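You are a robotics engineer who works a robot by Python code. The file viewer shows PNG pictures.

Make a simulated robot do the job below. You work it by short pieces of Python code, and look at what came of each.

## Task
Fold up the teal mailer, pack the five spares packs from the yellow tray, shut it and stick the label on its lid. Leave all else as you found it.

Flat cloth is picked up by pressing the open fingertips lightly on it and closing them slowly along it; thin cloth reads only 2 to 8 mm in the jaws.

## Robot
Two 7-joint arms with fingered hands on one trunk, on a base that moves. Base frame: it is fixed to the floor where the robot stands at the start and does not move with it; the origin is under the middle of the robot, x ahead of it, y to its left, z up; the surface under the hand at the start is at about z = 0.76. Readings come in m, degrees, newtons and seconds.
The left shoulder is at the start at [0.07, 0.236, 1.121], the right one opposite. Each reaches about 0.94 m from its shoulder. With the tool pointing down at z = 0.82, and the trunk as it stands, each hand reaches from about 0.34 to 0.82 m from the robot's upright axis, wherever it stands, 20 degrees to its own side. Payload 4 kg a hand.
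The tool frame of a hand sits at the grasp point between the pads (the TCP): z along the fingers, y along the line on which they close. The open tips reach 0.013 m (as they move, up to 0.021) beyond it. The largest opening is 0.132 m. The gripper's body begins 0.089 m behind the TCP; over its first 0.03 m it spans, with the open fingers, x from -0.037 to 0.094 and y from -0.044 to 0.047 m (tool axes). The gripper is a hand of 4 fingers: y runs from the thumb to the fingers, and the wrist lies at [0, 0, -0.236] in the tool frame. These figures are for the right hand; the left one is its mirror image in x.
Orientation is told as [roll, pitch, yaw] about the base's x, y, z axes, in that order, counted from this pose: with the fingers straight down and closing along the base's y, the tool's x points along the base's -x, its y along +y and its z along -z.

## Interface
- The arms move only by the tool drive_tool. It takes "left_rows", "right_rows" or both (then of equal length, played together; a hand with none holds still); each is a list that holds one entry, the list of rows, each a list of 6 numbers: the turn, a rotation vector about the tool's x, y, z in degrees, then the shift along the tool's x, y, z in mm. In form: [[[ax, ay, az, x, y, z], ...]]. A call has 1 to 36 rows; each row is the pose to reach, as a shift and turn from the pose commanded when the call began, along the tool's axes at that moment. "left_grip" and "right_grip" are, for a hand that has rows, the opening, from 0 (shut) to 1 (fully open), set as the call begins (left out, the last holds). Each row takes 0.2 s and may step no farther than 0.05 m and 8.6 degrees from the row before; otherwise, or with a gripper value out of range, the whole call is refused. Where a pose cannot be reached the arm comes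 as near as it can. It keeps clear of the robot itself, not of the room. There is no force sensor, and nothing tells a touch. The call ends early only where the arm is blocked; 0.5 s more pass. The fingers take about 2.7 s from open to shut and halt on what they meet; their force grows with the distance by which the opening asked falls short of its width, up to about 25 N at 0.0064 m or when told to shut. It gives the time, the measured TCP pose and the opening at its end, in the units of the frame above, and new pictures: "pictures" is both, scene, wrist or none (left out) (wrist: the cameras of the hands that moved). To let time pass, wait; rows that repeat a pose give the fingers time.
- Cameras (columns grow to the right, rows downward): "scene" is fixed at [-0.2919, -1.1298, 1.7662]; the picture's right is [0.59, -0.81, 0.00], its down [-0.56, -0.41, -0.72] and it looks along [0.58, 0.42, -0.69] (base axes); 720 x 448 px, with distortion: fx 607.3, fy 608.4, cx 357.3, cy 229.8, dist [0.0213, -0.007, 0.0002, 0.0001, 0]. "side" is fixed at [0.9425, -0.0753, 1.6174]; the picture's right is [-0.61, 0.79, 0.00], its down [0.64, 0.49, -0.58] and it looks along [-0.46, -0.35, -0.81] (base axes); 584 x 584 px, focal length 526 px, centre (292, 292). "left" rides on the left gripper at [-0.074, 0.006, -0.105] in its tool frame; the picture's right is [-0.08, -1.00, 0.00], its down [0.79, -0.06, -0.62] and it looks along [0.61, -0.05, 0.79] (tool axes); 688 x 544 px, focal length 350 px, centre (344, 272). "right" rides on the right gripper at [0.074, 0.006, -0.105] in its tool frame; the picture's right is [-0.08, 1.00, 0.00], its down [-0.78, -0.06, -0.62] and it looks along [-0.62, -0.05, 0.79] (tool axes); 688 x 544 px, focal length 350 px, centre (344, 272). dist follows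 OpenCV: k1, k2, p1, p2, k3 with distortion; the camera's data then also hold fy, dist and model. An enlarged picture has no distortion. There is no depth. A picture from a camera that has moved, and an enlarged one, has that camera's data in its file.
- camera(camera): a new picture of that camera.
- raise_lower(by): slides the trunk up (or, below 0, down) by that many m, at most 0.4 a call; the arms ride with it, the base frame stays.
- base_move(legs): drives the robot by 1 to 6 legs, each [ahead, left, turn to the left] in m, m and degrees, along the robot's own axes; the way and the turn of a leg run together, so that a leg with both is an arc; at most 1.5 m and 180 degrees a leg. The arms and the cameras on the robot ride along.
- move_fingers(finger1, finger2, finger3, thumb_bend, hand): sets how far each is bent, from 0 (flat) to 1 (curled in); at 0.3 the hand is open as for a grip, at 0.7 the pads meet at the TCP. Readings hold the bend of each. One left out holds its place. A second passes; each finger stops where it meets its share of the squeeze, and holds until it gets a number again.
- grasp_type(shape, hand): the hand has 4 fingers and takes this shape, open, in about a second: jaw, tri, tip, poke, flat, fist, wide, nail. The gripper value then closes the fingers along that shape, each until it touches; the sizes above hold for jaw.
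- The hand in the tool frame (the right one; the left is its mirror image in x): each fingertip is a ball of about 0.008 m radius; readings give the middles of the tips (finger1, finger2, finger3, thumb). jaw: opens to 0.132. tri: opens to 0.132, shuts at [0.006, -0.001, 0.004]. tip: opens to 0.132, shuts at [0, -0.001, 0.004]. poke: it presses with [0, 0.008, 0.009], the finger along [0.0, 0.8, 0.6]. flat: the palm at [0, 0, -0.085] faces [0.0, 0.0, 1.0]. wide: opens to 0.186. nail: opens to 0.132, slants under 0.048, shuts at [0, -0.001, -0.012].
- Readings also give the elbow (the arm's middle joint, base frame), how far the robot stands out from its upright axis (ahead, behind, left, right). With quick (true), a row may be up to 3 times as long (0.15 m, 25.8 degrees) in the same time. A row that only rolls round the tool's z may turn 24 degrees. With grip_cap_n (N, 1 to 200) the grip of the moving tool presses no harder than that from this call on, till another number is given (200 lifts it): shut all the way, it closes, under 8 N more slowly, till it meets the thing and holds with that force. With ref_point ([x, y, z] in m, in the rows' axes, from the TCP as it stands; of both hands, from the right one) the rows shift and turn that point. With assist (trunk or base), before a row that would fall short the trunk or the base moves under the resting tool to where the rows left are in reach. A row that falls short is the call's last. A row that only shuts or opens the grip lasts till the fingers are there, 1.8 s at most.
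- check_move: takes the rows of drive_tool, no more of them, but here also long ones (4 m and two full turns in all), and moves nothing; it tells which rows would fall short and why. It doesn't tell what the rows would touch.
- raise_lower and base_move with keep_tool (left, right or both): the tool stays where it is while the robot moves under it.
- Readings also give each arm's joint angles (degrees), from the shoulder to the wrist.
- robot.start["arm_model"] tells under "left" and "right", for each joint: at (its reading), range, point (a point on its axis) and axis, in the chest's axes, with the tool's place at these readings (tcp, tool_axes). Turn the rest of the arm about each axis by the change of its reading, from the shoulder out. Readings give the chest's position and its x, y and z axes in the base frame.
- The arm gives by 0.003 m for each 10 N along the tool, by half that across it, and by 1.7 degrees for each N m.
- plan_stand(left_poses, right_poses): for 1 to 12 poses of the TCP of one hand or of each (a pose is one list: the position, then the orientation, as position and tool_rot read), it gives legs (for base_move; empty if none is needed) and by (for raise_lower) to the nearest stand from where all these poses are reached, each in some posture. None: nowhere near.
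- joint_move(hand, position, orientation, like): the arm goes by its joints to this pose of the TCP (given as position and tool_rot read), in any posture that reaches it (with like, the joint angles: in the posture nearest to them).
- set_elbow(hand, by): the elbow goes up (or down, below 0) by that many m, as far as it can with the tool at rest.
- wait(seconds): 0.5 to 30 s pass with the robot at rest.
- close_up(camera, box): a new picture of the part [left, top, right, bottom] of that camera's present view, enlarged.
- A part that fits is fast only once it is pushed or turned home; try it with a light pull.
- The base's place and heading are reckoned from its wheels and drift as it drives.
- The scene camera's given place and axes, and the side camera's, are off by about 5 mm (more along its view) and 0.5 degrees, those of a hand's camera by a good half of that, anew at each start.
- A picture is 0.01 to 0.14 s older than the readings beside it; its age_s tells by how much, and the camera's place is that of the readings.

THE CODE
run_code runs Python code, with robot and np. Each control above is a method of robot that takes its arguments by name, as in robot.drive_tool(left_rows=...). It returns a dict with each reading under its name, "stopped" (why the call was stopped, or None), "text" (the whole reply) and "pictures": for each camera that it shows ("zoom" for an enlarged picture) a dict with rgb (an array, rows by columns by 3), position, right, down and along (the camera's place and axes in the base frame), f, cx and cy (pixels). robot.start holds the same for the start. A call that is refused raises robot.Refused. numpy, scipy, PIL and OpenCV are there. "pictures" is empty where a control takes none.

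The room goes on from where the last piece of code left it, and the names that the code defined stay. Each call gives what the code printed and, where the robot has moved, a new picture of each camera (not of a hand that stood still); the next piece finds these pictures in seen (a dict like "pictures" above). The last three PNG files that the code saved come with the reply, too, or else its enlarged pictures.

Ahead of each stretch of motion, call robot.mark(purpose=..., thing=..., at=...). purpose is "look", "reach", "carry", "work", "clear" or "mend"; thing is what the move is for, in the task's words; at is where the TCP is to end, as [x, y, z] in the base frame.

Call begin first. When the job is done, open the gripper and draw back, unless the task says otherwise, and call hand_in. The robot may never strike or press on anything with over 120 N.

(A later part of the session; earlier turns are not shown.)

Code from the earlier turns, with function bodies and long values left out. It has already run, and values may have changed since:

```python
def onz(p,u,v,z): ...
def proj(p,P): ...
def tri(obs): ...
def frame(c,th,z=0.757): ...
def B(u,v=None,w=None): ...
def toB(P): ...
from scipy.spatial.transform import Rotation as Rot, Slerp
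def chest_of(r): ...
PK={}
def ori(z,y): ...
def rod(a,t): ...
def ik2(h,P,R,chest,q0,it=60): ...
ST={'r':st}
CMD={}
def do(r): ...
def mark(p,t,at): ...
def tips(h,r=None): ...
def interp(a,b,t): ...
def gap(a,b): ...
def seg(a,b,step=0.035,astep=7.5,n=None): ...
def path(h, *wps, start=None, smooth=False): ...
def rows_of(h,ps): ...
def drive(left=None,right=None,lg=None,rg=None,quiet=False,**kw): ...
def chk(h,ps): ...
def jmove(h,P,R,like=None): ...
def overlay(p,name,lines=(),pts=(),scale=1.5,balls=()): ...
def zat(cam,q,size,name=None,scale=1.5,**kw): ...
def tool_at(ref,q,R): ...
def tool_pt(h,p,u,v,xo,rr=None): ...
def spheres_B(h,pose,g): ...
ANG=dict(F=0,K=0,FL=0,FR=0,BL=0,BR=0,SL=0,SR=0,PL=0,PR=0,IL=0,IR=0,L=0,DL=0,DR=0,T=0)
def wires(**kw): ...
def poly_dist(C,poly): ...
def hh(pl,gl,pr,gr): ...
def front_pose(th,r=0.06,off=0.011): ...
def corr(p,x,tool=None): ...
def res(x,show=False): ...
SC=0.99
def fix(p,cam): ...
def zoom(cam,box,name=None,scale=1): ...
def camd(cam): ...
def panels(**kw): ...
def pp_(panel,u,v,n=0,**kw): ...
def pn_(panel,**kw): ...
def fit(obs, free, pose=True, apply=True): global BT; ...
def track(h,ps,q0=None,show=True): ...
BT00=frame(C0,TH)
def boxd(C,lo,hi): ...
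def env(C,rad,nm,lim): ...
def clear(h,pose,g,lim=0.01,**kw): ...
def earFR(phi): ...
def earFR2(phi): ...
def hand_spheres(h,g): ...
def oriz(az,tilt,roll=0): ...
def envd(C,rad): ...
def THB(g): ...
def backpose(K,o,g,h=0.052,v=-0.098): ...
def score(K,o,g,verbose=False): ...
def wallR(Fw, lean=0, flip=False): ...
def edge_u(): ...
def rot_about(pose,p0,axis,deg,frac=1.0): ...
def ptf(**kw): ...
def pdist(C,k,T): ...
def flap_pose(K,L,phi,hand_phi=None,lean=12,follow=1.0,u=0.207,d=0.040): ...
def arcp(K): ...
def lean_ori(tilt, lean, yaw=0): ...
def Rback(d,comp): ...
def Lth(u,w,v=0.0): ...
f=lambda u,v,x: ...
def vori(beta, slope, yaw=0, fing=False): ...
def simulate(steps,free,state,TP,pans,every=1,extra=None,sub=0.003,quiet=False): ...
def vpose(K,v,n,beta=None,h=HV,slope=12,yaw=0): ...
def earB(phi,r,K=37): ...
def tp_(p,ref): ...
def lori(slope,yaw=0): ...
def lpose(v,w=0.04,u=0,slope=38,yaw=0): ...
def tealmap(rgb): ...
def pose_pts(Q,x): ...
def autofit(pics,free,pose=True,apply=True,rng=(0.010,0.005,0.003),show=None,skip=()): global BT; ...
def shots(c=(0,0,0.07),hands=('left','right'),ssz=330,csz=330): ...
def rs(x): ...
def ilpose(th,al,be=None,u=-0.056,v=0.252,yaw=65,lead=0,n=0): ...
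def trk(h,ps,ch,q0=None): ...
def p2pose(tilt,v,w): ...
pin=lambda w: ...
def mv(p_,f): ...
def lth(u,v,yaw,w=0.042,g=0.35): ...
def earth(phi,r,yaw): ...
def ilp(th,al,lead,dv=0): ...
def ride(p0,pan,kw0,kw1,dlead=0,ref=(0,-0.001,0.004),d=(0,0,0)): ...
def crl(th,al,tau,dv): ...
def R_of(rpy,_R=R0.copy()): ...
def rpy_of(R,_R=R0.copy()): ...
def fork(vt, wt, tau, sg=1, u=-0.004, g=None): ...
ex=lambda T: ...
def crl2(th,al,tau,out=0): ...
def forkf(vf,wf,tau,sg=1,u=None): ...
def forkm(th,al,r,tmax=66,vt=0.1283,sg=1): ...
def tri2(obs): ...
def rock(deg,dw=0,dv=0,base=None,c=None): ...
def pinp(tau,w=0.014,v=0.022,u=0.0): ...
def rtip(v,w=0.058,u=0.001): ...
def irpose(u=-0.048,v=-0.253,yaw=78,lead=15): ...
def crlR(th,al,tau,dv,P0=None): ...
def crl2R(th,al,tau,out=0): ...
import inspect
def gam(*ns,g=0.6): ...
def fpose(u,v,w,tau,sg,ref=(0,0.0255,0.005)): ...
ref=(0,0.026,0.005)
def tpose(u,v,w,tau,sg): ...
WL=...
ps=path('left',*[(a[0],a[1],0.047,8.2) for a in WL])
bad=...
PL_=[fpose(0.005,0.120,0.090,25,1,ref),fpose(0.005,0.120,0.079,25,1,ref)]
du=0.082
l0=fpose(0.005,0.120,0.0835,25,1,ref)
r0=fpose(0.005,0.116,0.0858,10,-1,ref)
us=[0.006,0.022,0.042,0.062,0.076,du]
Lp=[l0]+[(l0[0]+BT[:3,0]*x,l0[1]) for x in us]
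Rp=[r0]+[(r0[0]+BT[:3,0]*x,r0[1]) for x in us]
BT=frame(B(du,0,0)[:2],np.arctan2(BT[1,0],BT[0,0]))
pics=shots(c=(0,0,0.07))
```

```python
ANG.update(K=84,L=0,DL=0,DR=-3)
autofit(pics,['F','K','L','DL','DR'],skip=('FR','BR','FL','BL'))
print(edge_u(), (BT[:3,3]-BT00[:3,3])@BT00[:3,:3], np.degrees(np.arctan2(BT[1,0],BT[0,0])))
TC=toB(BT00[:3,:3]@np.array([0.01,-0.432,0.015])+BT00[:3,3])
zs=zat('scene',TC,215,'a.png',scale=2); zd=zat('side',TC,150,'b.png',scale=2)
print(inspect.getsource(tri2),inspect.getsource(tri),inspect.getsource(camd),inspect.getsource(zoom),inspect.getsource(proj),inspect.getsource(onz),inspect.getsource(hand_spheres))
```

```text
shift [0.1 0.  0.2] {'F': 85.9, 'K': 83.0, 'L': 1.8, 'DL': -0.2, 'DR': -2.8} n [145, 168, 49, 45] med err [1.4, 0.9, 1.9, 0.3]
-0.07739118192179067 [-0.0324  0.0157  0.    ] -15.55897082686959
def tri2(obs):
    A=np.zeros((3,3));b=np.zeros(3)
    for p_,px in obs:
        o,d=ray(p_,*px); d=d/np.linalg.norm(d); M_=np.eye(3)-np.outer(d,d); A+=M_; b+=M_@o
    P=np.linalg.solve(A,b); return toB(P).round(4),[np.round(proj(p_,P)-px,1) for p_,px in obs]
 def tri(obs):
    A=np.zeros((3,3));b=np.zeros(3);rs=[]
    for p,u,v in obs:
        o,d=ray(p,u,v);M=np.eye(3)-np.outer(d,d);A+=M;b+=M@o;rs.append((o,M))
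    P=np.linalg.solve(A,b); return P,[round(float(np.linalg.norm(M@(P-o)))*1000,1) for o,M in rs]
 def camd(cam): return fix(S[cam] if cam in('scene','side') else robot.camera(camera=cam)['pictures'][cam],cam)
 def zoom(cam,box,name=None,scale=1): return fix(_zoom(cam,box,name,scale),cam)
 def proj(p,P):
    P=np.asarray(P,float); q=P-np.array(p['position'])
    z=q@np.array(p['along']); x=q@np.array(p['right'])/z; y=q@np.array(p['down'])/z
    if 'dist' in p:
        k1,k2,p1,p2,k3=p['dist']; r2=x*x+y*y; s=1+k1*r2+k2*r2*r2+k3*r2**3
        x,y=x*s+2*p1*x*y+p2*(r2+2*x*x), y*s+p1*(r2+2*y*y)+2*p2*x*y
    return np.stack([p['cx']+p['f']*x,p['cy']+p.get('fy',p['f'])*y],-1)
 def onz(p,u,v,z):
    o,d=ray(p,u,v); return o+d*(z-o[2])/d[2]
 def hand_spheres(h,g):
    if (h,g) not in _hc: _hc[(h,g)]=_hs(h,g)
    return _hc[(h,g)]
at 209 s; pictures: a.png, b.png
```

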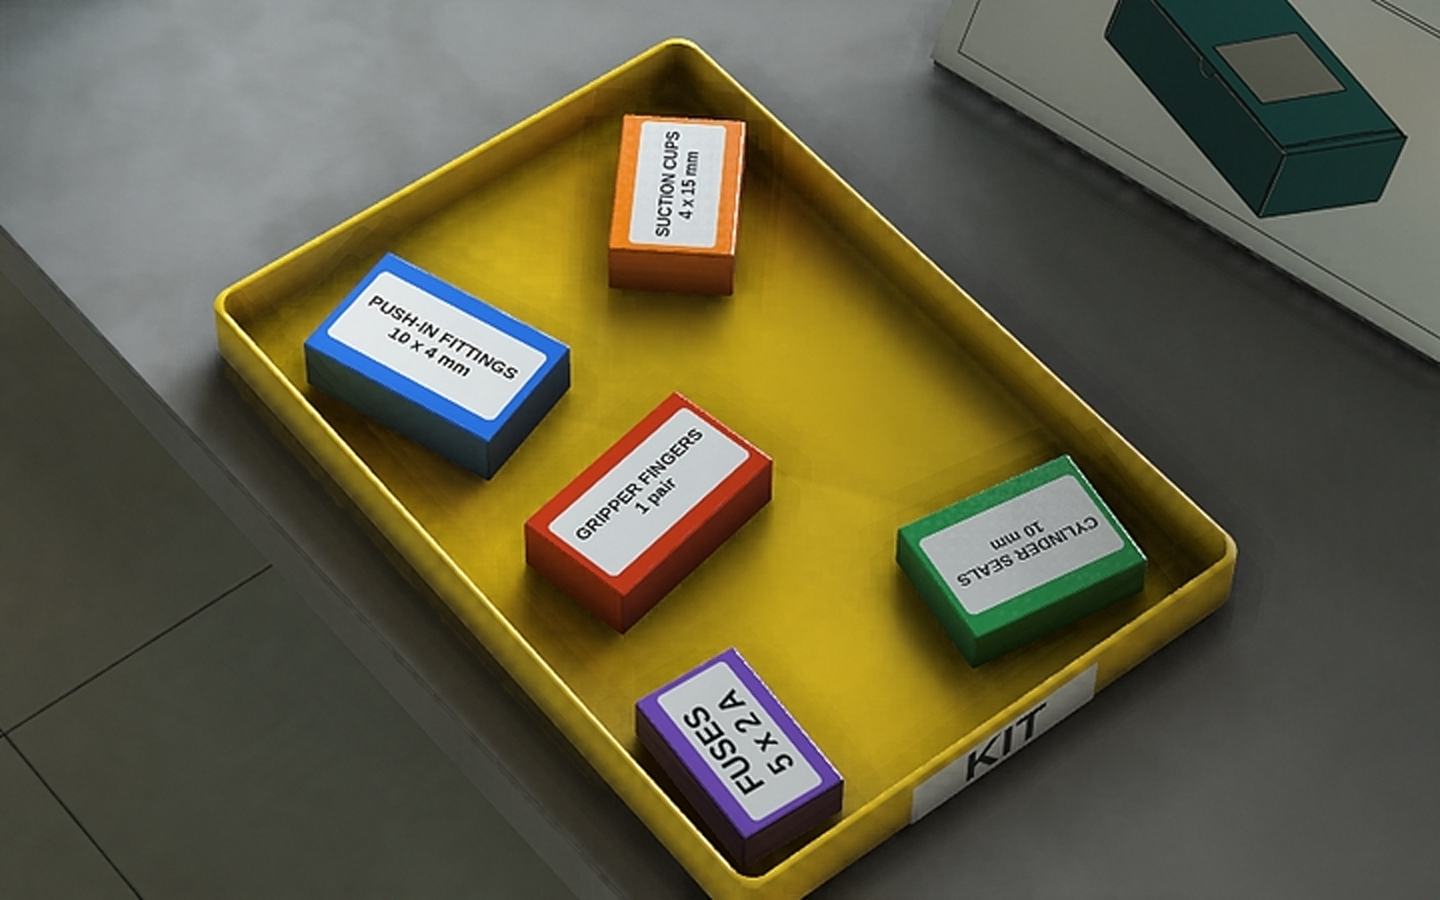

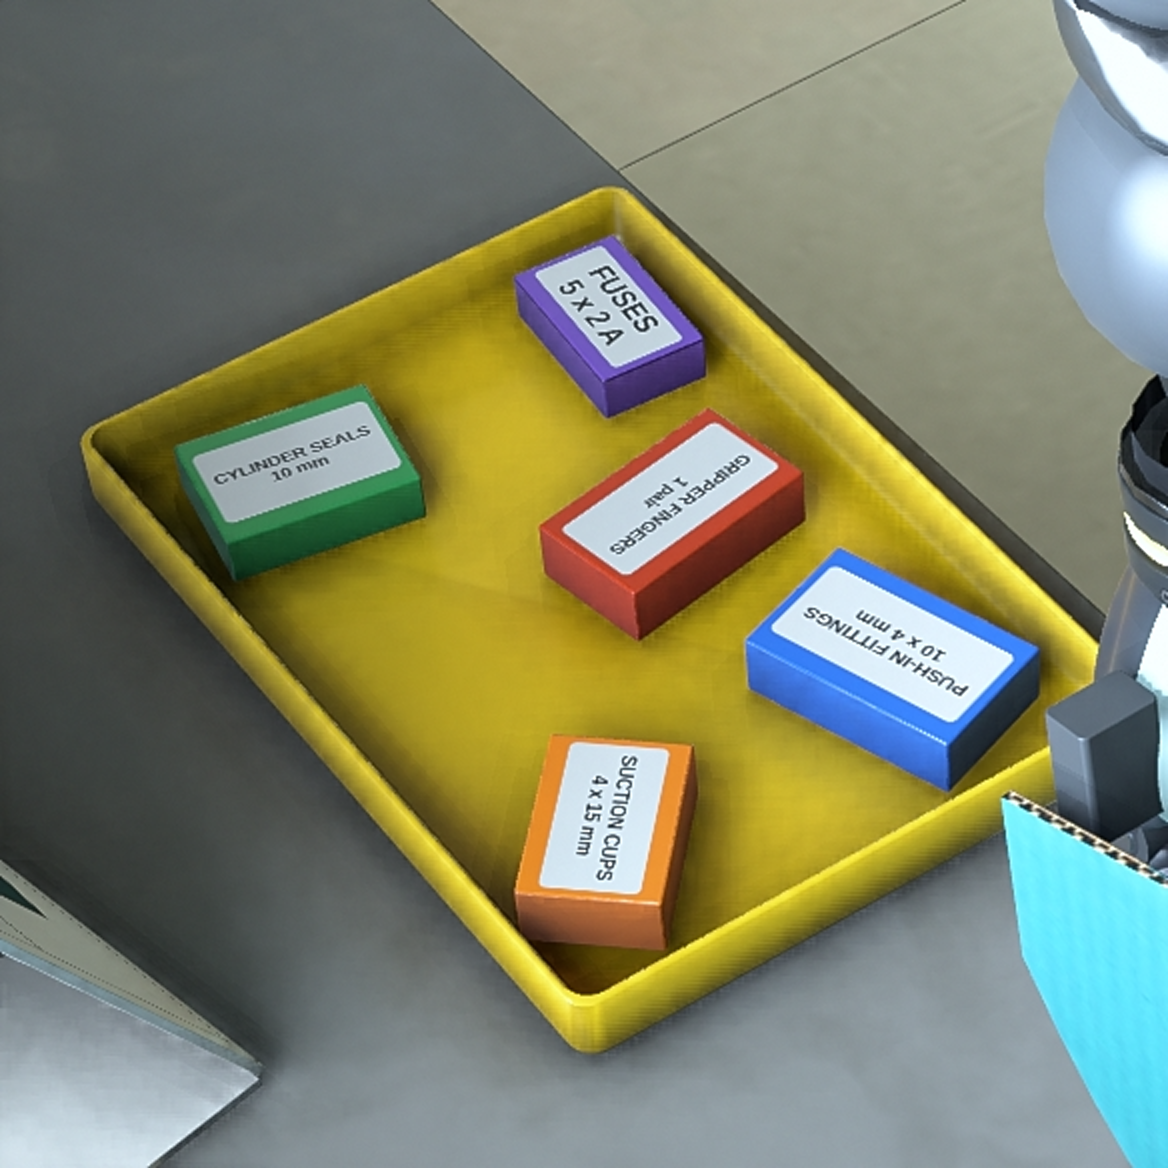

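```python
obs={'blue':[((390,253),(948,744)),((570,348),(747,641)),((488,443),(838,548)),((305,346),(1040,649))],
'orange':[((625,114),(665,903)),((745,121),(515,894)),((733,255),(553,735)),((609,249),(694,743))],
'red':[((677,392),(637,591)),((773,461),(541,526)),((624,596),(709,408)),((526,523),(803,473))],
'green':[((1067,455),(228,545)),((1146,557),(175,446)),((973,637),(364,385)),((896,531),(421,480))],
'purple':[((733,648),(605,380)),((843,780),(516,273)),((745,839),(613,236)),((636,703),(704,341))]}
PKS={}
for k,o in obs.items():
    rr=[tri([(zs,a[0]/2,a[1]/2),(zd,b[0]/2,b[1]/2)]) for a,b in o]; Q=np.array([toB(r[0]) for r in rr])
    e1=(Q[1]-Q[0]+Q[2]-Q[3])/2; e2=(Q[3]-Q[0]+Q[2]-Q[1])/2
    if np.linalg.norm(e1)<np.linalg.norm(e2): e1,e2=e2,e1
    an=(np.degrees(np.arctan2(e1[1],e1[0]))+90)%180-90
    PKS[k]=dict(c=Q.mean(0),L=np.linalg.norm(e1),W=np.linalg.norm(e2),an=an,Q=Q)
    print(k,Q.mean(0).round(4),round(PKS[k]['L'],4),round(PKS[k]['W'],4),round(an,1),[r[1][0] for r in rr])
def hgt(p,Qt,px):
    ws=np.linspace(-0.01,0.03,81); return ws[np.argmin([np.linalg.norm(proj(p,B(Qt[0],Qt[1],w))*2-px) for w in ws])]
print([hgt(zs,PKS['blue']['Q'][2],(488,479)),hgt(zs,PKS['red']['Q'][2],(623,633)),hgt(zs,PKS['orange']['Q'][2],(733,294)),hgt(zs,PKS['green']['Q'][2],(974,666))])
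print([hgt(zd,PKS['blue']['Q'][0],(948,790)),hgt(zd,PKS['red']['Q'][0],(639,639)),hgt(zd,PKS['purple']['Q'][0],(607,417)),hgt(zd,PKS['green']['Q'][0],(234,579)),hgt(zd,PKS['orange']['Q'][0],(666,948))])
rim={'left':([(235,290),(665,42)],[(600,993),(1040,752)]),'back':([(700,50),(1225,535)],[(570,988),(88,452)]),'right':([(1225,565),(765,877)],[(95,428),(598,190)]),'front':([(222,315),(735,873)],[(630,195),(1090,660)])}
for w in (0.026,0.029):
  for k,(a,b) in rim.items():
    print(w,k,[toB(onz(zs,x/2,y/2,0.757+w))[:2].round(4).tolist() for x,y in a],[toB(onz(zd,x/2,y/2,0.757+w))[:2].round(4).tolist() for x,y in b])
```

```text
blue [-0.0014 -0.3665  0.0271] 0.0692 0.0444 -71.6 [0.0, 0.1, 0.4, 0.0]
orange [ 0.0987 -0.36    0.0274] 0.0579 0.0395 47.3 [0.3, 0.3, 0.1, 0.2]
red [ 0.0155 -0.4513  0.0274] 0.0667 0.0392 9.7 [0.3, 0.1, 0.0, 0.1]
green [ 0.0925 -0.5322  0.0232] 0.0596 0.044 -10.0 [0.4, 0.5, 0.9, 0.7]
purple [-0.0173 -0.5342  0.0236] 0.0548 0.0336 85.7 [0.2, 0.4, 0.5, 0.3]
[np.float64(0.0095), np.float64(0.009), np.float64(0.008000000000000002), np.float64(0.009)]
[np.float64(0.009), np.float64(0.008499999999999999), np.float64(0.009), np.float64(0.0095), np.float64(0.009)]
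0.026 left [[-0.0376, -0.308], [0.1351, -0.307]] [[0.1336, -0.3108], [-0.0105, -0.3101]]
0.026 back [[0.142, -0.317], [0.1402, -0.5683]] [[0.139, -0.3169], [0.1406, -0.5702]]
0.026 right [[0.1326, -0.5762], [-0.0409, -0.5741]] [[0.1339, -0.5779], [-0.0423, -0.5785]]
0.026 front [[-0.0464, -0.3139], [-0.0466, -0.568]] [[-0.0489, -0.5707], [-0.0427, -0.3296]]
0.029 left [[-0.0388, -0.3102], [0.1333, -0.3092]] [[0.1348, -0.3086], [-0.0088, -0.3079]]
0.029 back [[0.1402, -0.3192], [0.1384, -0.5697]] [[0.1401, -0.3147], [0.1417, -0.5671]]
0.029 right [[0.1308, -0.5776], [-0.0421, -0.5755]] [[0.1351, -0.5747], [-0.0405, -0.5753]]
0.029 front [[-0.0477, -0.3161], [-0.0478, -0.5694]] [[-0.0471, -0.5675], [-0.0408, -0.3273]]
at 209 s; pictures: none, as the robot has not moved
```

```python
def flap(sg,D,La,gam_=45,s=0.105,d=0.043,back=0,lead=0,K=None,off=(0,0,0)):
    K=ANG['K'] if K is None else K
    k='DL' if sg>0 else 'DR'; T=ptf(K=K,L=La+90-K,**{k:D})[k]; g=np.radians(gam_)
    z=T[0]@np.array([-np.cos(g),-sg*np.sin(g),0]); y=T[0]@np.array([0,0,-1.])
    q=T[0]@np.array([0.154*SC+s,sg*(0.111*SC+d),0])+T[1]; R=ori(z,y)
    if lead:
        ax=BT[:3,:3]@(T[0]@np.array([sg*1.,0,0])); R=rod(ax,np.radians(lead))@R
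    return (tool_at((0,-0.001,0.004+back),q+np.array(off),R),R)
def tuckp(La,T,tilt,v=-0.02,d=0.046,gap_=0,K=None):
    K=ANG['K'] if K is None else K
    X=ptf(K=K,L=La+90-K,T=T)['T']; q=X[0]@np.array([0.309*SC+d,v,-0.0093-gap_])+X[1]; t=np.radians(tilt)
    R=ori([np.sin(t),0,-np.cos(t)],[np.cos(t),0,np.sin(t)]); return (tool_at(ref,q,R),R)
def down(u,v,w,psi): 
    a=np.radians(psi); return (B(u,v,w),ori([0,0,-1],[-np.sin(a),np.cos(a),0]))
ch=chest_of(ST['r']); print(toB(ST['r']['chest position']))
for gm in (30,45):
  for h,s_ in (('left',1),('right',-1)):
    ps=path(h,flap(s_,0,-5,gm,back=0.05))+[flap(s_,D,-5,gm) for D in range(0,96,8)]+[flap(s_,95,L,gm) for L in range(0,50,6)]
    o=trk(h,ps,ch); print(gm,h,'err',round(max(x[1] for x in o),1),'margin',round(min(x[2] for x in o)),[x[0].round().astype(int).tolist() for x in (o[-22],o[-10],o[-1])])
    print('   ',clear(h,ps[-1],0.03,0.012,L=48+7,DL=95,DR=95,T=0),'|',clear(h,ps[-1],0.03,0.02,L=48+7,DL=95,DR=95,T=70))
```

```text
[-0.4577 -0.0201  0.5182]
30 left err 287.0 margin 0 [[93, 47, -97, 86, -69, 28, 134], [7, -14, -3, 125, -38, -111, 122], [99, -23, -147, 130, 48, -115, 172]]
    FL:f3.2.50 8, SL:f3.2.75 6, PL:f3.3.00 5, IL:f3.3.00 5, DL:f1.3.00 2 | F:f3.0.75 19, L:f1.3.00 16, T:th.0.50 3, FL:f3.2.50 8, SL:f3.2.75 6, PL:f3.3.00 5, IL:f3.3.00 5, DL:f1.3.00 2
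30 right err 258.9 margin 0 [[92, 47, -95, 89, -67, 26, 139], [8, -11, -10, 124, -34, -112, 128], [97, -23, -147, 126, 54, -115, 172]]
    FR:f3.2.50 8, SR:f3.2.75 5, PR:f3.3.00 4, IR:f3.3.00 4, DR:f1.3.00 2 | F:f3.0.75 19, L:f1.3.00 16, T:th.0.50 3, FR:f3.2.50 8, SR:f3.2.75 5, PR:f3.3.00 4, IR:f3.3.00 4, DR:f1.3.00 2
45 left err 300.1 margin 0 [[83, 53, -89, 82, -64, 37, 126], [2, -1, -7, 131, -55, -94, 147], [98, -23, -147, 123, 41, -115, 172]]
    F:f3.0.50 7, FL:f3.2.25 5, SL:f3.2.00 2, PL:f3.2.00 2, IL:f3.2.75 4, DL:f1.3.00 2 | F:f3.0.50 7, L:f1.3.00 19, FL:f3.2.25 5, SL:f3.2.00 2, PL:f3.2.00 2, IL:f3.2.75 4, DL:f1.3.00 2
45 right err 274.5 margin 0 [[81, 54, -87, 87, -61, 34, 132], [5, 10, -21, 130, -38, -95, 150], [96, -23, -147, 119, 46, -115, 172]]
    F:f3.0.50 7, FR:f3.2.25 4, SR:f3.2.00 2, PR:f3.2.00 2, IR:f3.2.75 4, DR:f1.3.00 2 | F:f3.0.50 7, L:f1.3.00 19, FR:f3.2.25 4, SR:f3.2.00 2, PR:f3.2.00 2, IR:f3.2.75 4, DR:f1.3.00 2
at 209 s; pictures: none, as the robot has not moved
```

```python
def flap(sg,D,La,gam_=45,s=0.105,d=0.040,back=0,lead=0,K=None,off=(0,0,0)):
    K=ANG['K'] if K is None else K
    k='DL' if sg>0 else 'DR'; T=ptf(K=K,L=La+90-K,**{k:D})[k]; g=np.radians(gam_)
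    z=T[0]@np.array([-np.cos(g),-sg*np.sin(g),0]); y=T[0]@np.array([0,0,1.])
    q=T[0]@np.array([0.154*SC+s,sg*(0.111*SC+d),0])+T[1]; R=ori(z,y)
    if lead:
        ax=BT[:3,:3]@(T[0]@np.array([sg*1.,0,0])); R=rod(ax,np.radians(lead))@R
    return (tool_at((0,-0.001,0.004+back),q+np.array(off),R),R)
for gm in (30,40,50):
  for h,s_ in (('left',1),('right',-1)):
    ps=path(h,flap(s_,0,-5,gm,back=0.05))+[flap(s_,D,-5,gm) for D in range(0,96,8)]+[flap(s_,95,L,gm) for L in range(0,46,5)]
    o=trk(h,ps,ch); print(gm,h,'err',round(max(x[1] for x in o),1),'margin',round(min(x[2] for x in o)),[x[0].round().astype(int).tolist() for x in (o[-22],o[-11],o[-1])])
    if h=='left':
      for T in (0,50,65): print('   ',T,clear(h,ps[-1],0.03,0.014,L=45+7,DL=95,DR=95,T=T))
print(ST['r']['text'][-420:]); print({k:v.get('range') if isinstance(v,dict) else None for k,v in robot.start['arm_model']['left'].items()} if isinstance(robot.start['arm_model']['left'],dict) else None)
```

```text
30 left err 135.4 margin 0 [[92, 45, -103, 88, -60, 26, -42], [97, 33, -106, 121, -73, -26, 84], [90, -23, -147, 121, -84, -56, 172]]
    0 L:f3.3.00 9, DL:th.3.00 2
    50 L:f3.3.00 9, T:f3.0.25 -2, DL:th.3.00 2
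    65 L:f3.3.00 9, T:f3.0.50 -12, DL:th.3.00 2
30 right err 122.6 margin 0 [[90, 44, -101, 91, -59, 24, -37], [99, 28, -108, 120, -73, -25, 90], [88, -23, -147, 118, -84, -51, 172]]
40 left err 211.3 margin 0 [[85, 49, -97, 86, -57, 31, -46], [93, 34, -105, 127, -77, -41, 89], [80, -23, -147, 113, -84, -61, 172]]
    0 L:f3.3.00 11, DL:th.3.00 2
    50 L:f3.3.00 11, T:f3.0.25 12, DL:th.3.00 2
    65 L:f3.3.00 11, T:f3.0.50 -5, DL:th.3.00 2
40 right err 203.1 margin 0 [[83, 49, -95, 90, -55, 28, -42], [97, 27, -110, 125, -77, -39, 97], [78, -23, -147, 109, -84, -55, 172]]
50 left err 245.2 margin 0 [[78, 52, -92, 84, -52, 38, -49], [89, 32, -108, 130, -81, -57, 97], [68, 10, -147, 112, -23, -115, 84]]
    0 F:f1.0.50 6, DL:th.3.00 2
    50 F:f1.0.50 6, DL:th.3.00 2
    65 F:f1.0.50 6, T:f3.0.50 8, DL:th.3.00 2
50 right err 237.7 margin 0 [[76, 52, -90, 88, -50, 34, -45], [98, 21, -118, 128, -80, -53, 111], [33, 16, -99, 96, -72, -115, 117]]
[0.22, -0.6414, 1.2634]
left joints allow a turn about the tool's z of: [230.0, -120.0]
right joints allow a turn about the tool's z of: [110.0, -250.0]
trunk travel left (down, up): [-0.749, 0.191]
robot x, y, heading: [-0.0288, -0.1438, -15.1]
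stands out: [0.549, 0.288, 0.56, 0.495]
chest position: [-0.0269, -0.1444, 1.2752]
chest axes: [[0.9669, -0.2551, -0.0017], [0.2551, 0.9669, -0.0003], [0.0017, -0.0002, 1.0]]
{'at': None, 'range': None, 'point': None, 'axis': None, 'slides': None, 'tcp': None, 'tool_axes': None}
at 209 s; pictures: none, as the robot has not moved
```

```python
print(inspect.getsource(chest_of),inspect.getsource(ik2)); print(robot.start['arm_model']['left']['range'])
import copy
def chs(b,dn,lf=0):
    c=chest_of(ST['r']); c=copy.deepcopy(c)
    d=BT[:3,:3]@np.array([-b,lf,-dn])
    if isinstance(c,np.ndarray): c[:3,3]+=d; return c
    return tuple((x+d if np.shape(x)==(3,) else x) for x in c)
for b in (0.1,0.2,0.28):
  for dn in (0,0.1,0.2,0.3):
    row=[]
    for gm in (35,50):
      h,s_='left',1
      ps=path(h,flap(s_,0,-5,gm,back=0.05))+[flap(s_,D,-5,gm) for D in range(0,96,8)]+[flap(s_,95,L,gm) for L in range(0,46,5)]
      o=trk(h,ps,chs(b,dn))[-23:]; row.append('%d: err %.0f mg %.0f %s %s'%(gm,max(x[1] for x in o),min(x[2] for x in o),o[1][0].round().astype(int),o[-1][0].round().astype(int)))
    print(b,dn,' | '.join(row))
```

```text
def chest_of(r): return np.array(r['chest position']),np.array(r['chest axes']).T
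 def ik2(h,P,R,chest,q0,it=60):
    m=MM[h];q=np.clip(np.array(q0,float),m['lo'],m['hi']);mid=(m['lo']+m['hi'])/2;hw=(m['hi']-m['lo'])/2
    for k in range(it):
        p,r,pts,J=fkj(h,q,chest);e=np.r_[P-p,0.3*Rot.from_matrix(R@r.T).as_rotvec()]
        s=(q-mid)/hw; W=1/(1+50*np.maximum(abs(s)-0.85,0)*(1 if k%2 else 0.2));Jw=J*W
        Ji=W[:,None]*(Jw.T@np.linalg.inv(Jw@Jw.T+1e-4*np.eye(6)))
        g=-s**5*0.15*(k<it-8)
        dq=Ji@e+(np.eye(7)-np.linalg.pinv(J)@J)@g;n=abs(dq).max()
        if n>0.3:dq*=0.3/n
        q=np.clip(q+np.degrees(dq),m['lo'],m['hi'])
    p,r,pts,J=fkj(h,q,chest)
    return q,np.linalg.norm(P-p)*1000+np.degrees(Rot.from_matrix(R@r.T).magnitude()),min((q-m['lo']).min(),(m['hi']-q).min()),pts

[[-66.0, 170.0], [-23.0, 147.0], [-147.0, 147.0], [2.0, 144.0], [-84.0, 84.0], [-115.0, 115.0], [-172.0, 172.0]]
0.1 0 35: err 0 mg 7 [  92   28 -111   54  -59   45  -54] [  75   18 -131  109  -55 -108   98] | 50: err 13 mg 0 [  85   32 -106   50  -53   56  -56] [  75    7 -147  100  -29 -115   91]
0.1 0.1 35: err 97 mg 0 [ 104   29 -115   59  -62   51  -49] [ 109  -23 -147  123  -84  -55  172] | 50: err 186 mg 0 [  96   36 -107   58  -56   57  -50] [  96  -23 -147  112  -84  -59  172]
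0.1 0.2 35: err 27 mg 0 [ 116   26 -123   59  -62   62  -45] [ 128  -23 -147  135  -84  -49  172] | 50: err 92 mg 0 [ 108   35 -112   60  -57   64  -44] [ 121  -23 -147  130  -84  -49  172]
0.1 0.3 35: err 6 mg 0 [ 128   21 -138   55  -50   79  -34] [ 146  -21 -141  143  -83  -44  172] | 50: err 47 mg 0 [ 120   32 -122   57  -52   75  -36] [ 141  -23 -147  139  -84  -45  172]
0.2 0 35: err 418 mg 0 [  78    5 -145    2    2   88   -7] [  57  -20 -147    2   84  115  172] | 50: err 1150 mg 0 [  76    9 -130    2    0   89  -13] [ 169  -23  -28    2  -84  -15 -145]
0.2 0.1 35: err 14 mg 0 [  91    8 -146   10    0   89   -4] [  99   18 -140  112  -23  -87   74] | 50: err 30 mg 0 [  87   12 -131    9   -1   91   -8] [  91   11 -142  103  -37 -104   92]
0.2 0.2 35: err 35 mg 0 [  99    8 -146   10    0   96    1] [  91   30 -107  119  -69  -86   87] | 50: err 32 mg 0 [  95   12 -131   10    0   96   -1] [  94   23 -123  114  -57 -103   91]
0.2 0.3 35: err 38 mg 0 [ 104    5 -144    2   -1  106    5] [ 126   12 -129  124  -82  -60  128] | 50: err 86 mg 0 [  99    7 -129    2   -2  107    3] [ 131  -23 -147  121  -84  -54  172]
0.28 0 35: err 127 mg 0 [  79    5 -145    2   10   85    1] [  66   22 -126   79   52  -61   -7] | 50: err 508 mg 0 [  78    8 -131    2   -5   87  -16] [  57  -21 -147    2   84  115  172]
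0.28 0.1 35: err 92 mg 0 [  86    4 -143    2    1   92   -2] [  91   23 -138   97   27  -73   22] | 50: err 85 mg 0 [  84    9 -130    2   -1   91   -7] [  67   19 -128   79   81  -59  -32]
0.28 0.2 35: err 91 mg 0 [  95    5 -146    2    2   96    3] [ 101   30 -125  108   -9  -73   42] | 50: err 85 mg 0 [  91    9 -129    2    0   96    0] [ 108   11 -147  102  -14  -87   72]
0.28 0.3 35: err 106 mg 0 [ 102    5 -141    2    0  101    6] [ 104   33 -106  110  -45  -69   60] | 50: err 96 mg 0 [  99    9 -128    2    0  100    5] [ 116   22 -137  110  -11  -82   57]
at 209 s; pictures: none, as the robot has not moved
```

```python
def flap(sg,D,La,gam_=47,s=0.092,d=0.041,back=0,lead=0,K=None,off=(0,0,0)):
    K=ANG['K'] if K is None else K
    k='DL' if sg>0 else 'DR'; T=ptf(K=K,L=La+90-K,**{k:D})[k]; g=np.radians(gam_)
    z=T[0]@np.array([-np.cos(g),-sg*np.sin(g),0]); y=T[0]@np.array([0,0,1.])
    q=T[0]@np.array([0.154*SC+s,sg*(0.111*SC+d),0])+T[1]; R=ori(z,y)@rod(np.array([1.,0,0]),np.radians(lead))
    return (tool_at((0,-0.001,0.004+back),q+np.array(off),R),R)
a=flap(1,0,-5,lead=22); print('z with lead',(a[1][:,2]@BT[:3,:3]).round(2))
def flapseq(h,s_,l0=22,l1=-15):
    return path(h,flap(s_,0,-5,back=0.05,lead=l0))+[flap(s_,D,-5,lead=l0+(l1-l0)*D/96) for D in range(0,97,8)]+[flap(s_,96,L,lead=l1) for L in range(0,41,5)]
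for b in (0.05,0.1,0.13,0.16):
  for dn in (-0.05,0,0.08):
    row=[]
    for h,s_ in (('left',1),('right',-1)):
      o=trk(h,flapseq(h,s_),chs(b,dn))[-23:]; row.append('err %.0f mg %.0f %s %s'%(max(x[1] for x in o),min(x[2] for x in o),o[1][0].round().astype(int),o[-1][0].round().astype(int)))
    print(b,dn,' | '.join(row))
p=flapseq('left',1)[-1]
for T in (0,60,70,80): print('   ',T,clear('left',p,0.03,0.014,L=40+7,DL=96,DR=96,T=T))
```

```text
z with lead [ 0.32 -0.68 -0.66]
0.05 -0.05 err 0 mg 22 [ 62  56 -83  92 -34  12 -47] [  7  35 -76  98  62  -4 -57] | err 0 mg 17 [ 62  55 -83  94 -32   8 -45] [  6  31 -77  97  64  -5 -60]
0.05 0 err 0 mg 17 [ 68  58 -83  96 -37  12 -43] [  9  39 -78 109  64 -10 -62] | err 0 mg 9 [ 68  57 -84  99 -35   8 -40] [  8  34 -77 107  65 -10 -66]
0.05 0.08 err 0 mg 8 [ 79  61 -85 101 -43  14 -35] [ 14  43 -80 123  67 -19 -71] | err 10 mg 0 [ 79  60 -86 104 -41  10 -32] [  88   12 -145  124  -42 -115   96]
0.1 -0.05 err 0 mg 23 [ 66  49 -85  79 -36  17 -49] [ 15  34 -80  92  61  -9 -51] | err 0 mg 20 [ 66  48 -85  82 -34  13 -46] [ 16  30 -81  91  64 -11 -53]
0.1 0 err 0 mg 21 [ 72  51 -85  84 -39  17 -45] [ 19  38 -82 103  63 -15 -55] | err 0 mg 17 [ 71  51 -85  87 -37  13 -42] [ 19  34 -84 101  66 -16 -59]
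0.1 0.08 err 0 mg 15 [ 82  54 -87  90 -43  19 -38] [ 27  43 -87 117  67 -25 -62] | err 0 mg 7 [ 81  53 -87  93 -42  15 -34] [ 24  38 -85 116  69 -25 -67]
0.13 -0.05 err 0 mg 25 [ 69  44 -87  71 -36  21 -50] [ 20  33 -81  88  59 -11 -47] | err 0 mg 21 [ 68  44 -86  74 -35  17 -47] [ 21  29 -84  87  63 -13 -49]
0.13 0 err 0 mg 23 [ 74  47 -87  76 -39  20 -46] [ 24  37 -84  99  61 -17 -51] | err 0 mg 19 [ 73  46 -86  79 -38  16 -43] [ 25  33 -87  97  65 -19 -54]
0.13 0.08 err 0 mg 19 [ 83  49 -88  81 -44  22 -40] [ 33  42 -90 113  65 -28 -56] | err 0 mg 11 [ 82  49 -88  85 -42  18 -37] [ 34  38 -93 111  70 -30 -60]
0.16 -0.05 err 0 mg 27 [ 71  38 -89  61 -37  25 -52] [ 24  31 -82  84  57 -12 -44] | err 0 mg 23 [ 70  39 -87  65 -36  21 -49] [ 25  28 -85  82  61 -15 -45]
0.16 0 err 0 mg 25 [ 76  41 -89  67 -40  24 -48] [ 28  36 -86  94  59 -19 -47] | err 0 mg 21 [ 75  42 -88  70 -39  20 -45] [ 30  32 -89  93  63 -22 -49]
0.16 0.08 err 0 mg 22 [ 85  44 -90  73 -44  25 -42] [ 38  42 -92 108  62 -30 -51] | err 0 mg 16 [ 84  44 -89  76 -43  21 -39] [ 40  37 -96 107  68 -33 -54]
    0 F:f1.0.50 14, DL:th.3.00 1
    60 F:f1.0.50 14, DL:th.3.00 1
    70 F:f1.0.50 14, T:f3.0.50 10, DL:th.3.00 1
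    80 F:f1.0.50 14, T:f3.0.75 -1, DL:th.3.00 1
at 209 s; pictures: none, as the robot has not moved
```

```python
for nm_,p in (('midback',down(0.036,0,0.023,0)),('midfront',down(-0.03,0,0.023,0)),('right',down(0,-0.06,0.023,-90)),('left',down(0,0.06,0.023,90)),('left-90',down(0,0.06,0.023,-90)),('hi',down(0,0.06,0.125,90))):
    o=trk('right',path('right',p),chs(0.1,0)); print(nm_,round(o[-1][1],1),round(o[-1][2]),o[-1][0].round(),clear('right',p,0.4,0.014))
# right: step the fingers inside the wall, thumb outside, a little nearer the middle of the wall
Wr=[fpose(0.031,0.113,0.094,10,-1,ref),fpose(0.022,0.098,0.092,10,-1,ref),fpose(0.014,0.0935,0.076,10,-1,ref),fpose(0.012,0.0935,0.066,10,-1,ref)]
for p in Wr: print(toB(p[0]).round(4),clear('right',p,0.28,0.012))
Wl=path('left',fpose(0.030,0.122,0.10,26,1,ref),fpose(0.025,0.15,0.135,30,1,ref),fpose(0.025,0.17,0.16,34,1,ref))
for p in Wl: print(toB(p[0]).round(4),clear('left',p,0.28,0.012))
print(clear('left',CMD['left'],0.28,0.02),'|',clear('right',CMD['right'],0.28,0.02))
```

```text
midback 0.0 16 [  78.   -6. -110.   44.  -68.    5.   54.] floor:f1.3.00 4, K:f3.3.00 12, L:box -3, table:f1.3.00 6
midfront 0.0 16 [  79.    2. -109.   68.  -68.   -3.   68.] floor:f1.3.00 4, table:f1.3.00 6
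right 0.0 10 [ 73.  10. -96.  65. -74. -11. 145.] floor:f1.3.00 4, F:th.1.00 14, table:f1.3.00 6
left 0.0 11 [  78.  -12. -113.   45.  -68.    6.  -28.] floor:f1.3.00 4, table:f1.3.00 6
left-90 0.0 8 [ 71. -11. -93.  39. -76. -13. 140.] floor:f1.3.00 4, F:th.1.00 14, table:f1.3.00 6
hi 0.0 14 [  94.   -9. -115.   62.  -69.   15.  -17.] 
[ 0.031  -0.1395  0.0944] BR:f3.3.00 8, SR:f2.3.00 8, PR:f2.3.00 6, IR:f2.3.00 6, DR:box 12
[ 0.022  -0.1245  0.0924] PR:f2.3.00 12, IR:f2.3.00 12
[ 0.014  -0.12    0.0764] IR:f1.3.00 12
[ 0.012  -0.12    0.0664] IR:f2.3.00 11
[0.03   0.1476 0.0931] 
[0.0275 0.1613 0.1097] 
[0.025  0.175  0.1263] 
[0.025  0.1944 0.1496] 
FL:f1.3.00 16, BL:f3.3.00 -3, SL:f3.3.00 -4, PL:f1.3.00 -4, IL:f1.3.00 -3, DL:box 16 | FR:f1.3.00 20, BR:f2.3.00 -1, SR:f1.3.00 -1, PR:f3.3.00 -2, IR:f3.3.00 -2, DR:box 5
at 209 s; pictures: none, as the robot has not moved
```

```python
Wr=[fpose(0.031,0.113,0.094,10,-1,ref),fpose(0.022,0.099,0.092,8,-1,ref),tpose(0.014,0.1185,0.078,5,-1),tpose(0.012,0.1175,0.066,3,-1)]
mark('reach','teal mailer: right wall, to slide it clear of the table edge',Wr[-1][0])
drive(left=Wl,right=Wr)
drive(right=[Wr[-1]],rg=0)
print(tips('right').round(4))
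du=0.10; r0=CMD['right']
Rp=[(r0[0]+BT[:3,0]*x,r0[1]) for x in (0.008,0.03,0.056,0.08,0.094,du)]
mark('carry','teal mailer: slide clear of the table edge',Rp[-1][0])
drive(right=Rp)
BTa=BT.copy()
BT=frame(B(du,0,0)[:2],np.arctan2(BT[1,0],BT[0,0]))
pics=shots(c=(0,0,0.07))
autofit(pics,['F','K','L','DL','DR'],skip=('FR','BR','FL','BL'))
print(tips('right').round(4),edge_u())
overlay(pics[0],'a.png',lines=wires());overlay(pics[1],'b.png',lines=wires());overlay(pics[2],'c.png',lines=wires())
```

```text
left B=[0.024  0.1944 0.1487] w=0.0366 q=[  90   63 -109  107  -48   19   46] err(mm)=[-1.   0.1 -0.9] 0.3deg
right B=[ 0.0146 -0.1169  0.0658] w=0.0375 q=[  88   27 -113  103  -64   -6   75] err(mm)=[ 2.6  0.6 -0.2] 0.2deg
right B=[ 0.0145 -0.1171  0.0656] w=0.0057 q=[  88   27 -113  103  -64   -6   75] err(mm)=[ 2.5  0.4 -0.4] 0.2deg
[[-0.0082 -0.1082  0.0611]
 [ 0.0149 -0.1083  0.0609]
 [ 0.0375 -0.1084  0.0613]
 [ 0.0142 -0.1292  0.062 ]]
right B=[ 0.1117 -0.1157  0.0658] w=0.0061 q=[  88   20 -113   80  -64    3   62] err(mm)=[-0.3  1.8 -0.2] 0.3deg
shift [-6.9  0.5  1.1] {'F': 87.1, 'K': 81.5, 'L': 4.3, 'DL': 0.3, 'DR': -3.4} n [202, 176, 163, 40] med err [0.7, 1.0, 1.2, 1.1]
[[-0.0067 -0.1082  0.0609]
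 [ 0.0169 -0.1077  0.0611]
 [ 0.0395 -0.1082  0.0615]
 [ 0.0159 -0.1286  0.0622]] -0.1707573332292409
at 215 s; pictures: scene, right, left, side, a.png, b.png, c.png
```

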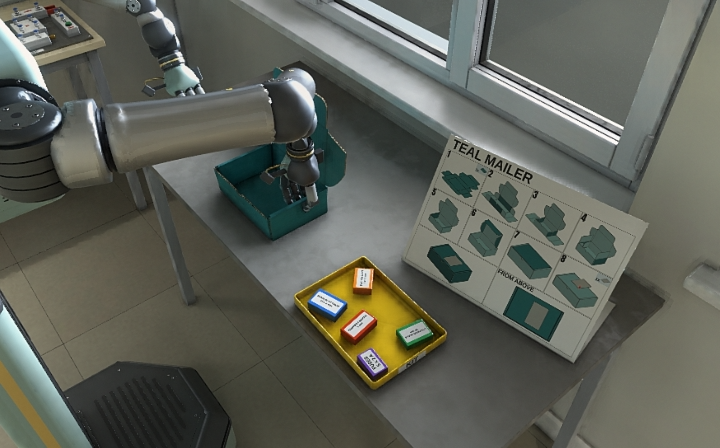

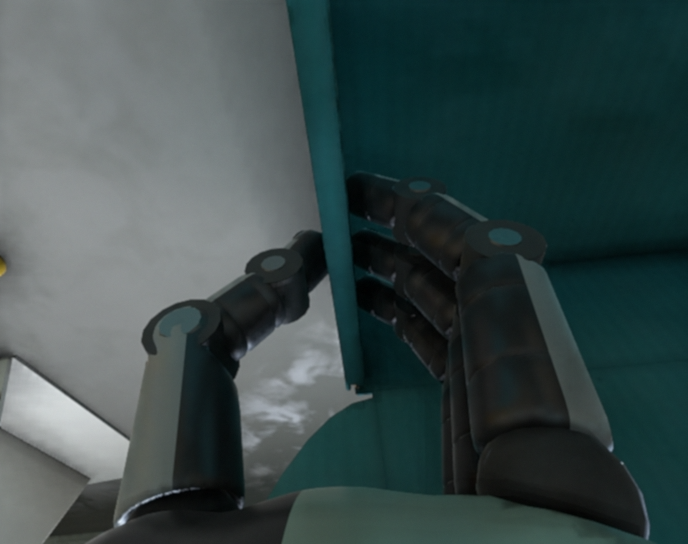

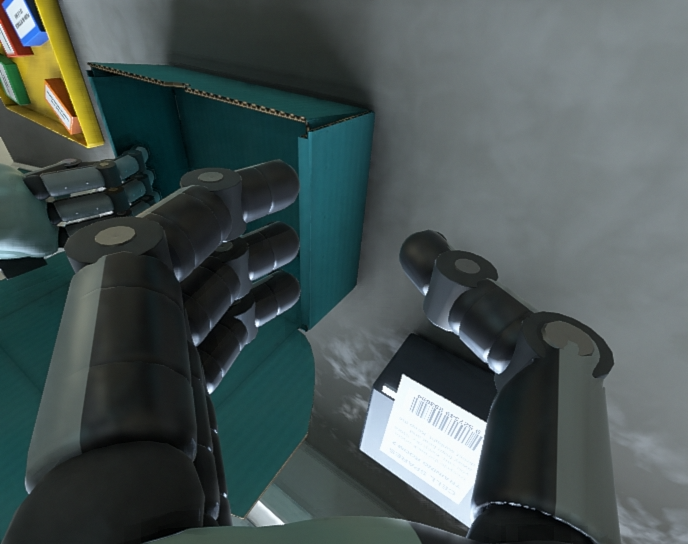

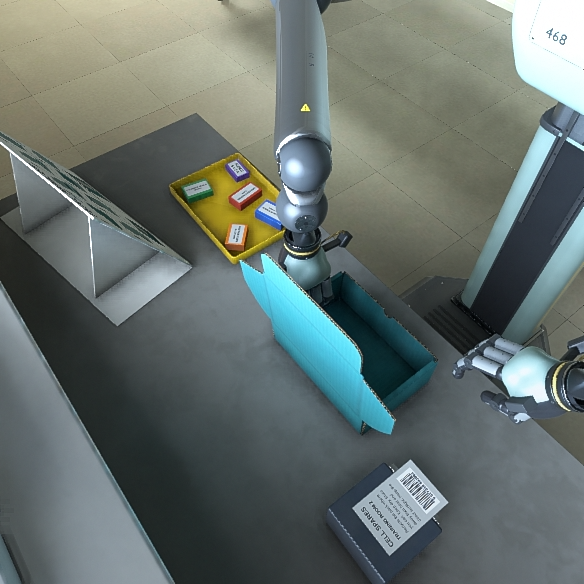

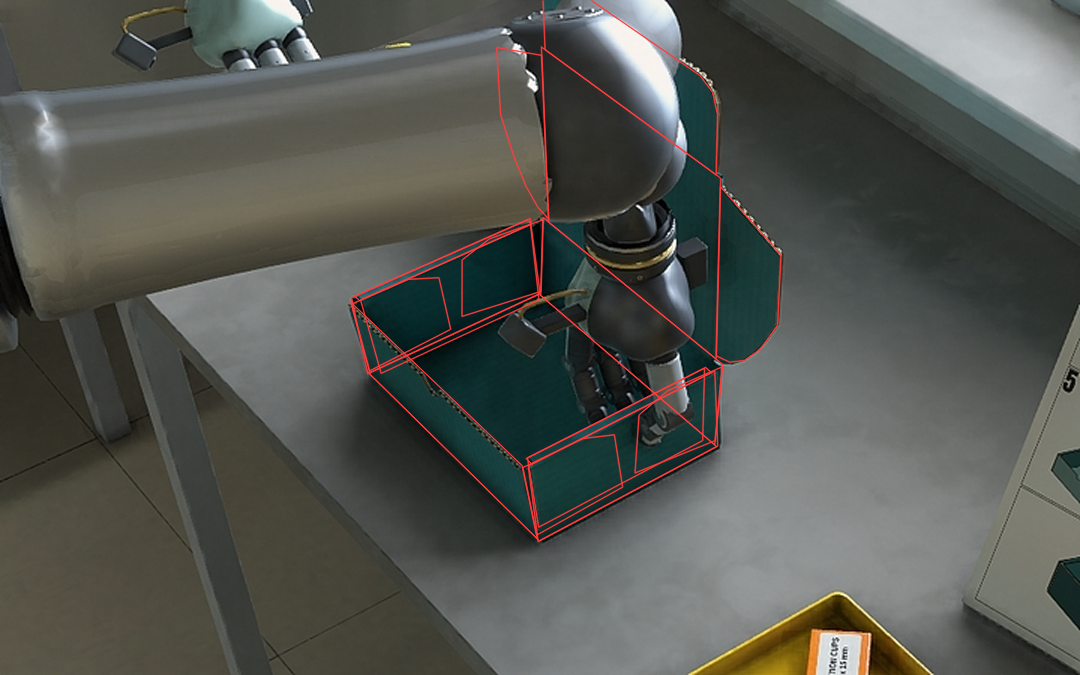

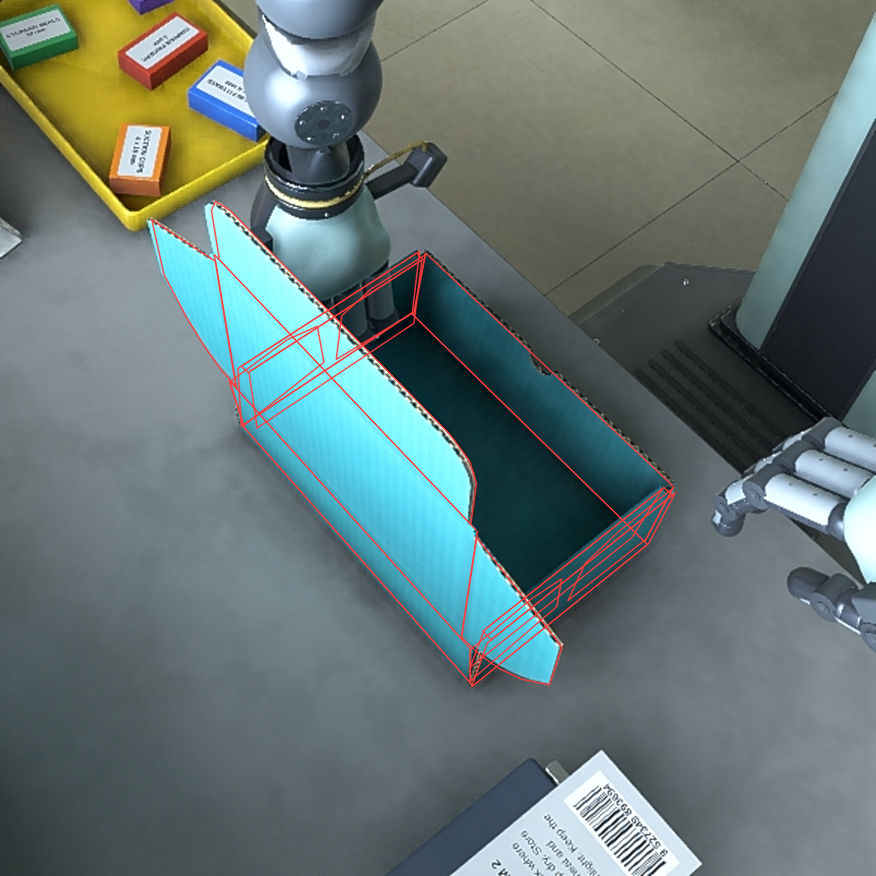

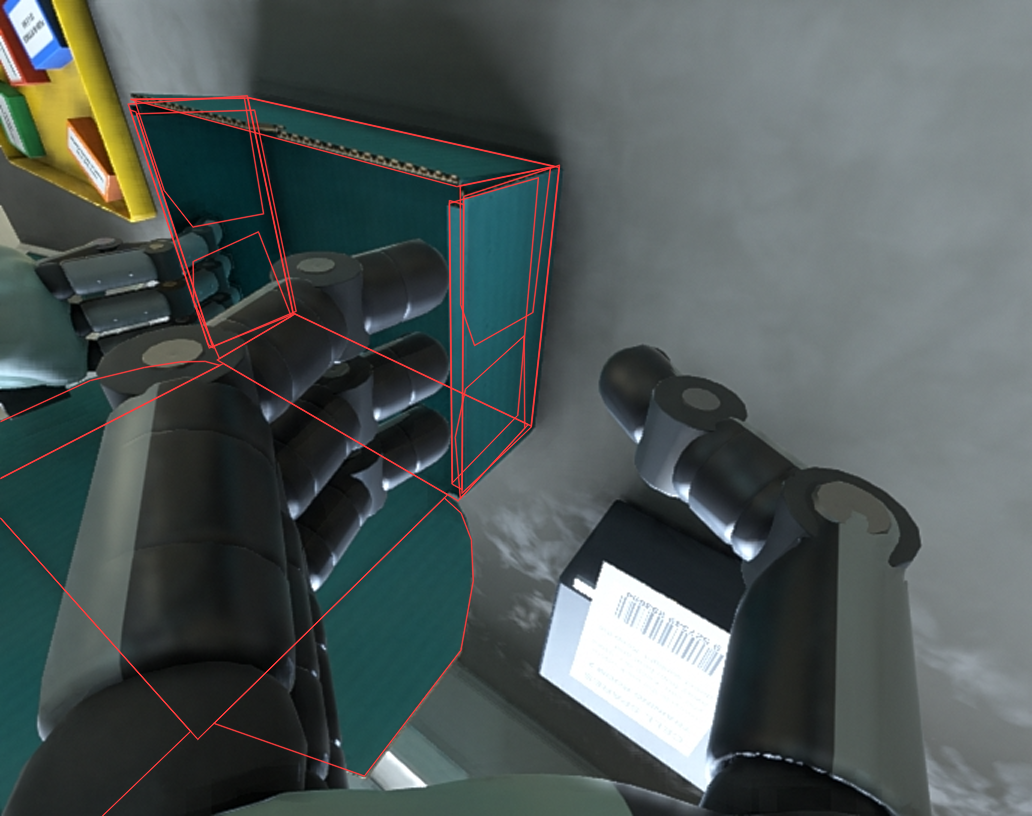

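```python
def toBT(q): return toB(BTa[:3,:3]@np.array(q,float)+BTa[:3,3])
dyaw=np.degrees(np.arctan2(BTa[1,0],BTa[0,0])-np.arctan2(BT[1,0],BT[0,0]))
for k,v in PKS.items():
    v['cb']=toBT(v['c']); v['ab']=v['an']+dyaw; v['Qb']=np.array([toBT(q) for q in v['Q']]); print(k,v['cb'].round(4),round(v['ab'],1))
RIM=np.array([toBT(q) for q in [(-0.047,-0.309,0.028),(0.140,-0.309,0.028),(0.140,-0.5765,0.028),(-0.047,-0.5765,0.028),(-0.047,-0.309,0.028)]])
def down(u,v,w,psi,tilt=0):
    a=np.radians(psi); R=ori([0,0,-1],[-np.sin(a),np.cos(a),0])
    if tilt: R=rod(BT[:3,1],-np.radians(tilt))@R
    return (B(u,v,w),R)
print((down(0,0,0,0,5)[1][:,2]@BT[:3,:3]).round(2))
def pick(k,w,along=0,across=0,psi=None,tilt=0):
    v=PKS[k]; psi=v['ab'] if psi is None else psi; a=np.radians(psi); c=v['cb'][:2]+along*np.array([np.cos(a),np.sin(a)])+(across+0.001)*np.array([-np.sin(a),np.cos(a)])
    return down(c[0],c[1],w,psi,tilt)
def arc(h,wps,step=0.046,astep=8.2,start=None):
    # smooth curve through the waypoints, eased at both ends
    from scipy.interpolate import PchipInterpolator
    al=[start or CMD[h]]+list(wps); P=np.array([a[0] for a in al]); R0_=al[0][1]
    rv=[np.zeros(3)]
    for a in al[1:]:
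        r=Rot.from_matrix(a[1]@R0_.T).as_rotvec(); n=np.linalg.norm(r)
        if n>1e-6:
            r2=r*(1-2*np.pi/n)
            if np.linalg.norm(r2-rv[-1])<np.linalg.norm(r-rv[-1]): r=r2
        rv.append(r)
    c=[max(gap(al[i],al[i+1])[0]/step,gap(al[i],al[i+1])[1]/astep,1e-3) for i in range(len(wps))]; t=np.r_[0,np.cumsum(c)]
    fP=PchipInterpolator(t,P); fR=PchipInterpolator(t,np.array(rv)); tt=np.linspace(0,t[-1],400)
    D=[(fP(x),Rot.from_rotvec(fR(x)).as_matrix()@R0_) for x in tt]
    s=np.r_[0,np.cumsum([max(gap(D[i],D[i+1])[0]/step,gap(D[i],D[i+1])[1]/astep) for i in range(399)])]
    n=max(1,int(np.ceil(s[-1]+0.7))); wt=np.ones(n)
    if n>2: wt[0]=0.75; wt[-1]=0.55
    ts=np.interp(np.cumsum(wt)/wt.sum()*s[-1],s,tt)
    return [(fP(x),Rot.from_rotvec(fR(x)).as_matrix()@R0_) for x in ts[:-1]]+[al[-1]]
def test(h,ps,g,lim=0.008,**kw):
    for i,p in enumerate(ps):
        c=clear(h,p,g,lim,**kw)
        if c: print(i,toB(p[0]).round(3),c)
    al=[CMD[h]]+list(ps); print(len(ps),'rows, max step',np.max([gap(al[i],al[i+1]) for i in range(len(ps))],0).round(3)); track(h,ps)
c0=toB(CMD['right'][0]); first=(CMD['right'][0]+np.array([0,0,0.002]),CMD['right'][1])
hov=pick('red',0.062)
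ps=[first]+arc('right',[down(c0[0]-0.004,c0[1]-0.002,0.108,0),down(-0.01,-0.19,0.125,2),down(-0.055,-0.36,0.105,7),hov],start=first)
test('right',ps,0.4)
mark('reach','red spares pack',hov[0])
drive(right=ps,rg=0.41)
p=camd('right'); overlay(p,'a.png',lines=[np.r_[v['Qb'],v['Qb'][:1]] for v in PKS.values()]+[RIM])
```

```text
blue [-0.1017 -0.3651  0.0271] -72.7
orange [-0.0015 -0.3605  0.0274] 46.2
red [-0.0864 -0.4502  0.0274] 8.6
green [-0.0111 -0.5325  0.0232] -11.1
purple [-0.1209 -0.5324  0.0236] 84.6
[ 0.09 -0.   -1.  ]
11 rows, max step [0.043 2.71 ]
right max err 0.0 min margin 14 end q [  85.   66. -110.   95.  -65.   -4.   19.] elbow [-0.32 -0.55  0.5 ]
right B=[-0.0862 -0.4496  0.0663] w=0.0535 q=[  96   65 -124   97  -61   -1   22] err(mm)=[ 0.3 -0.4  4.3] 0.2deg
at 218 s; pictures: scene, right, side, a.png
```

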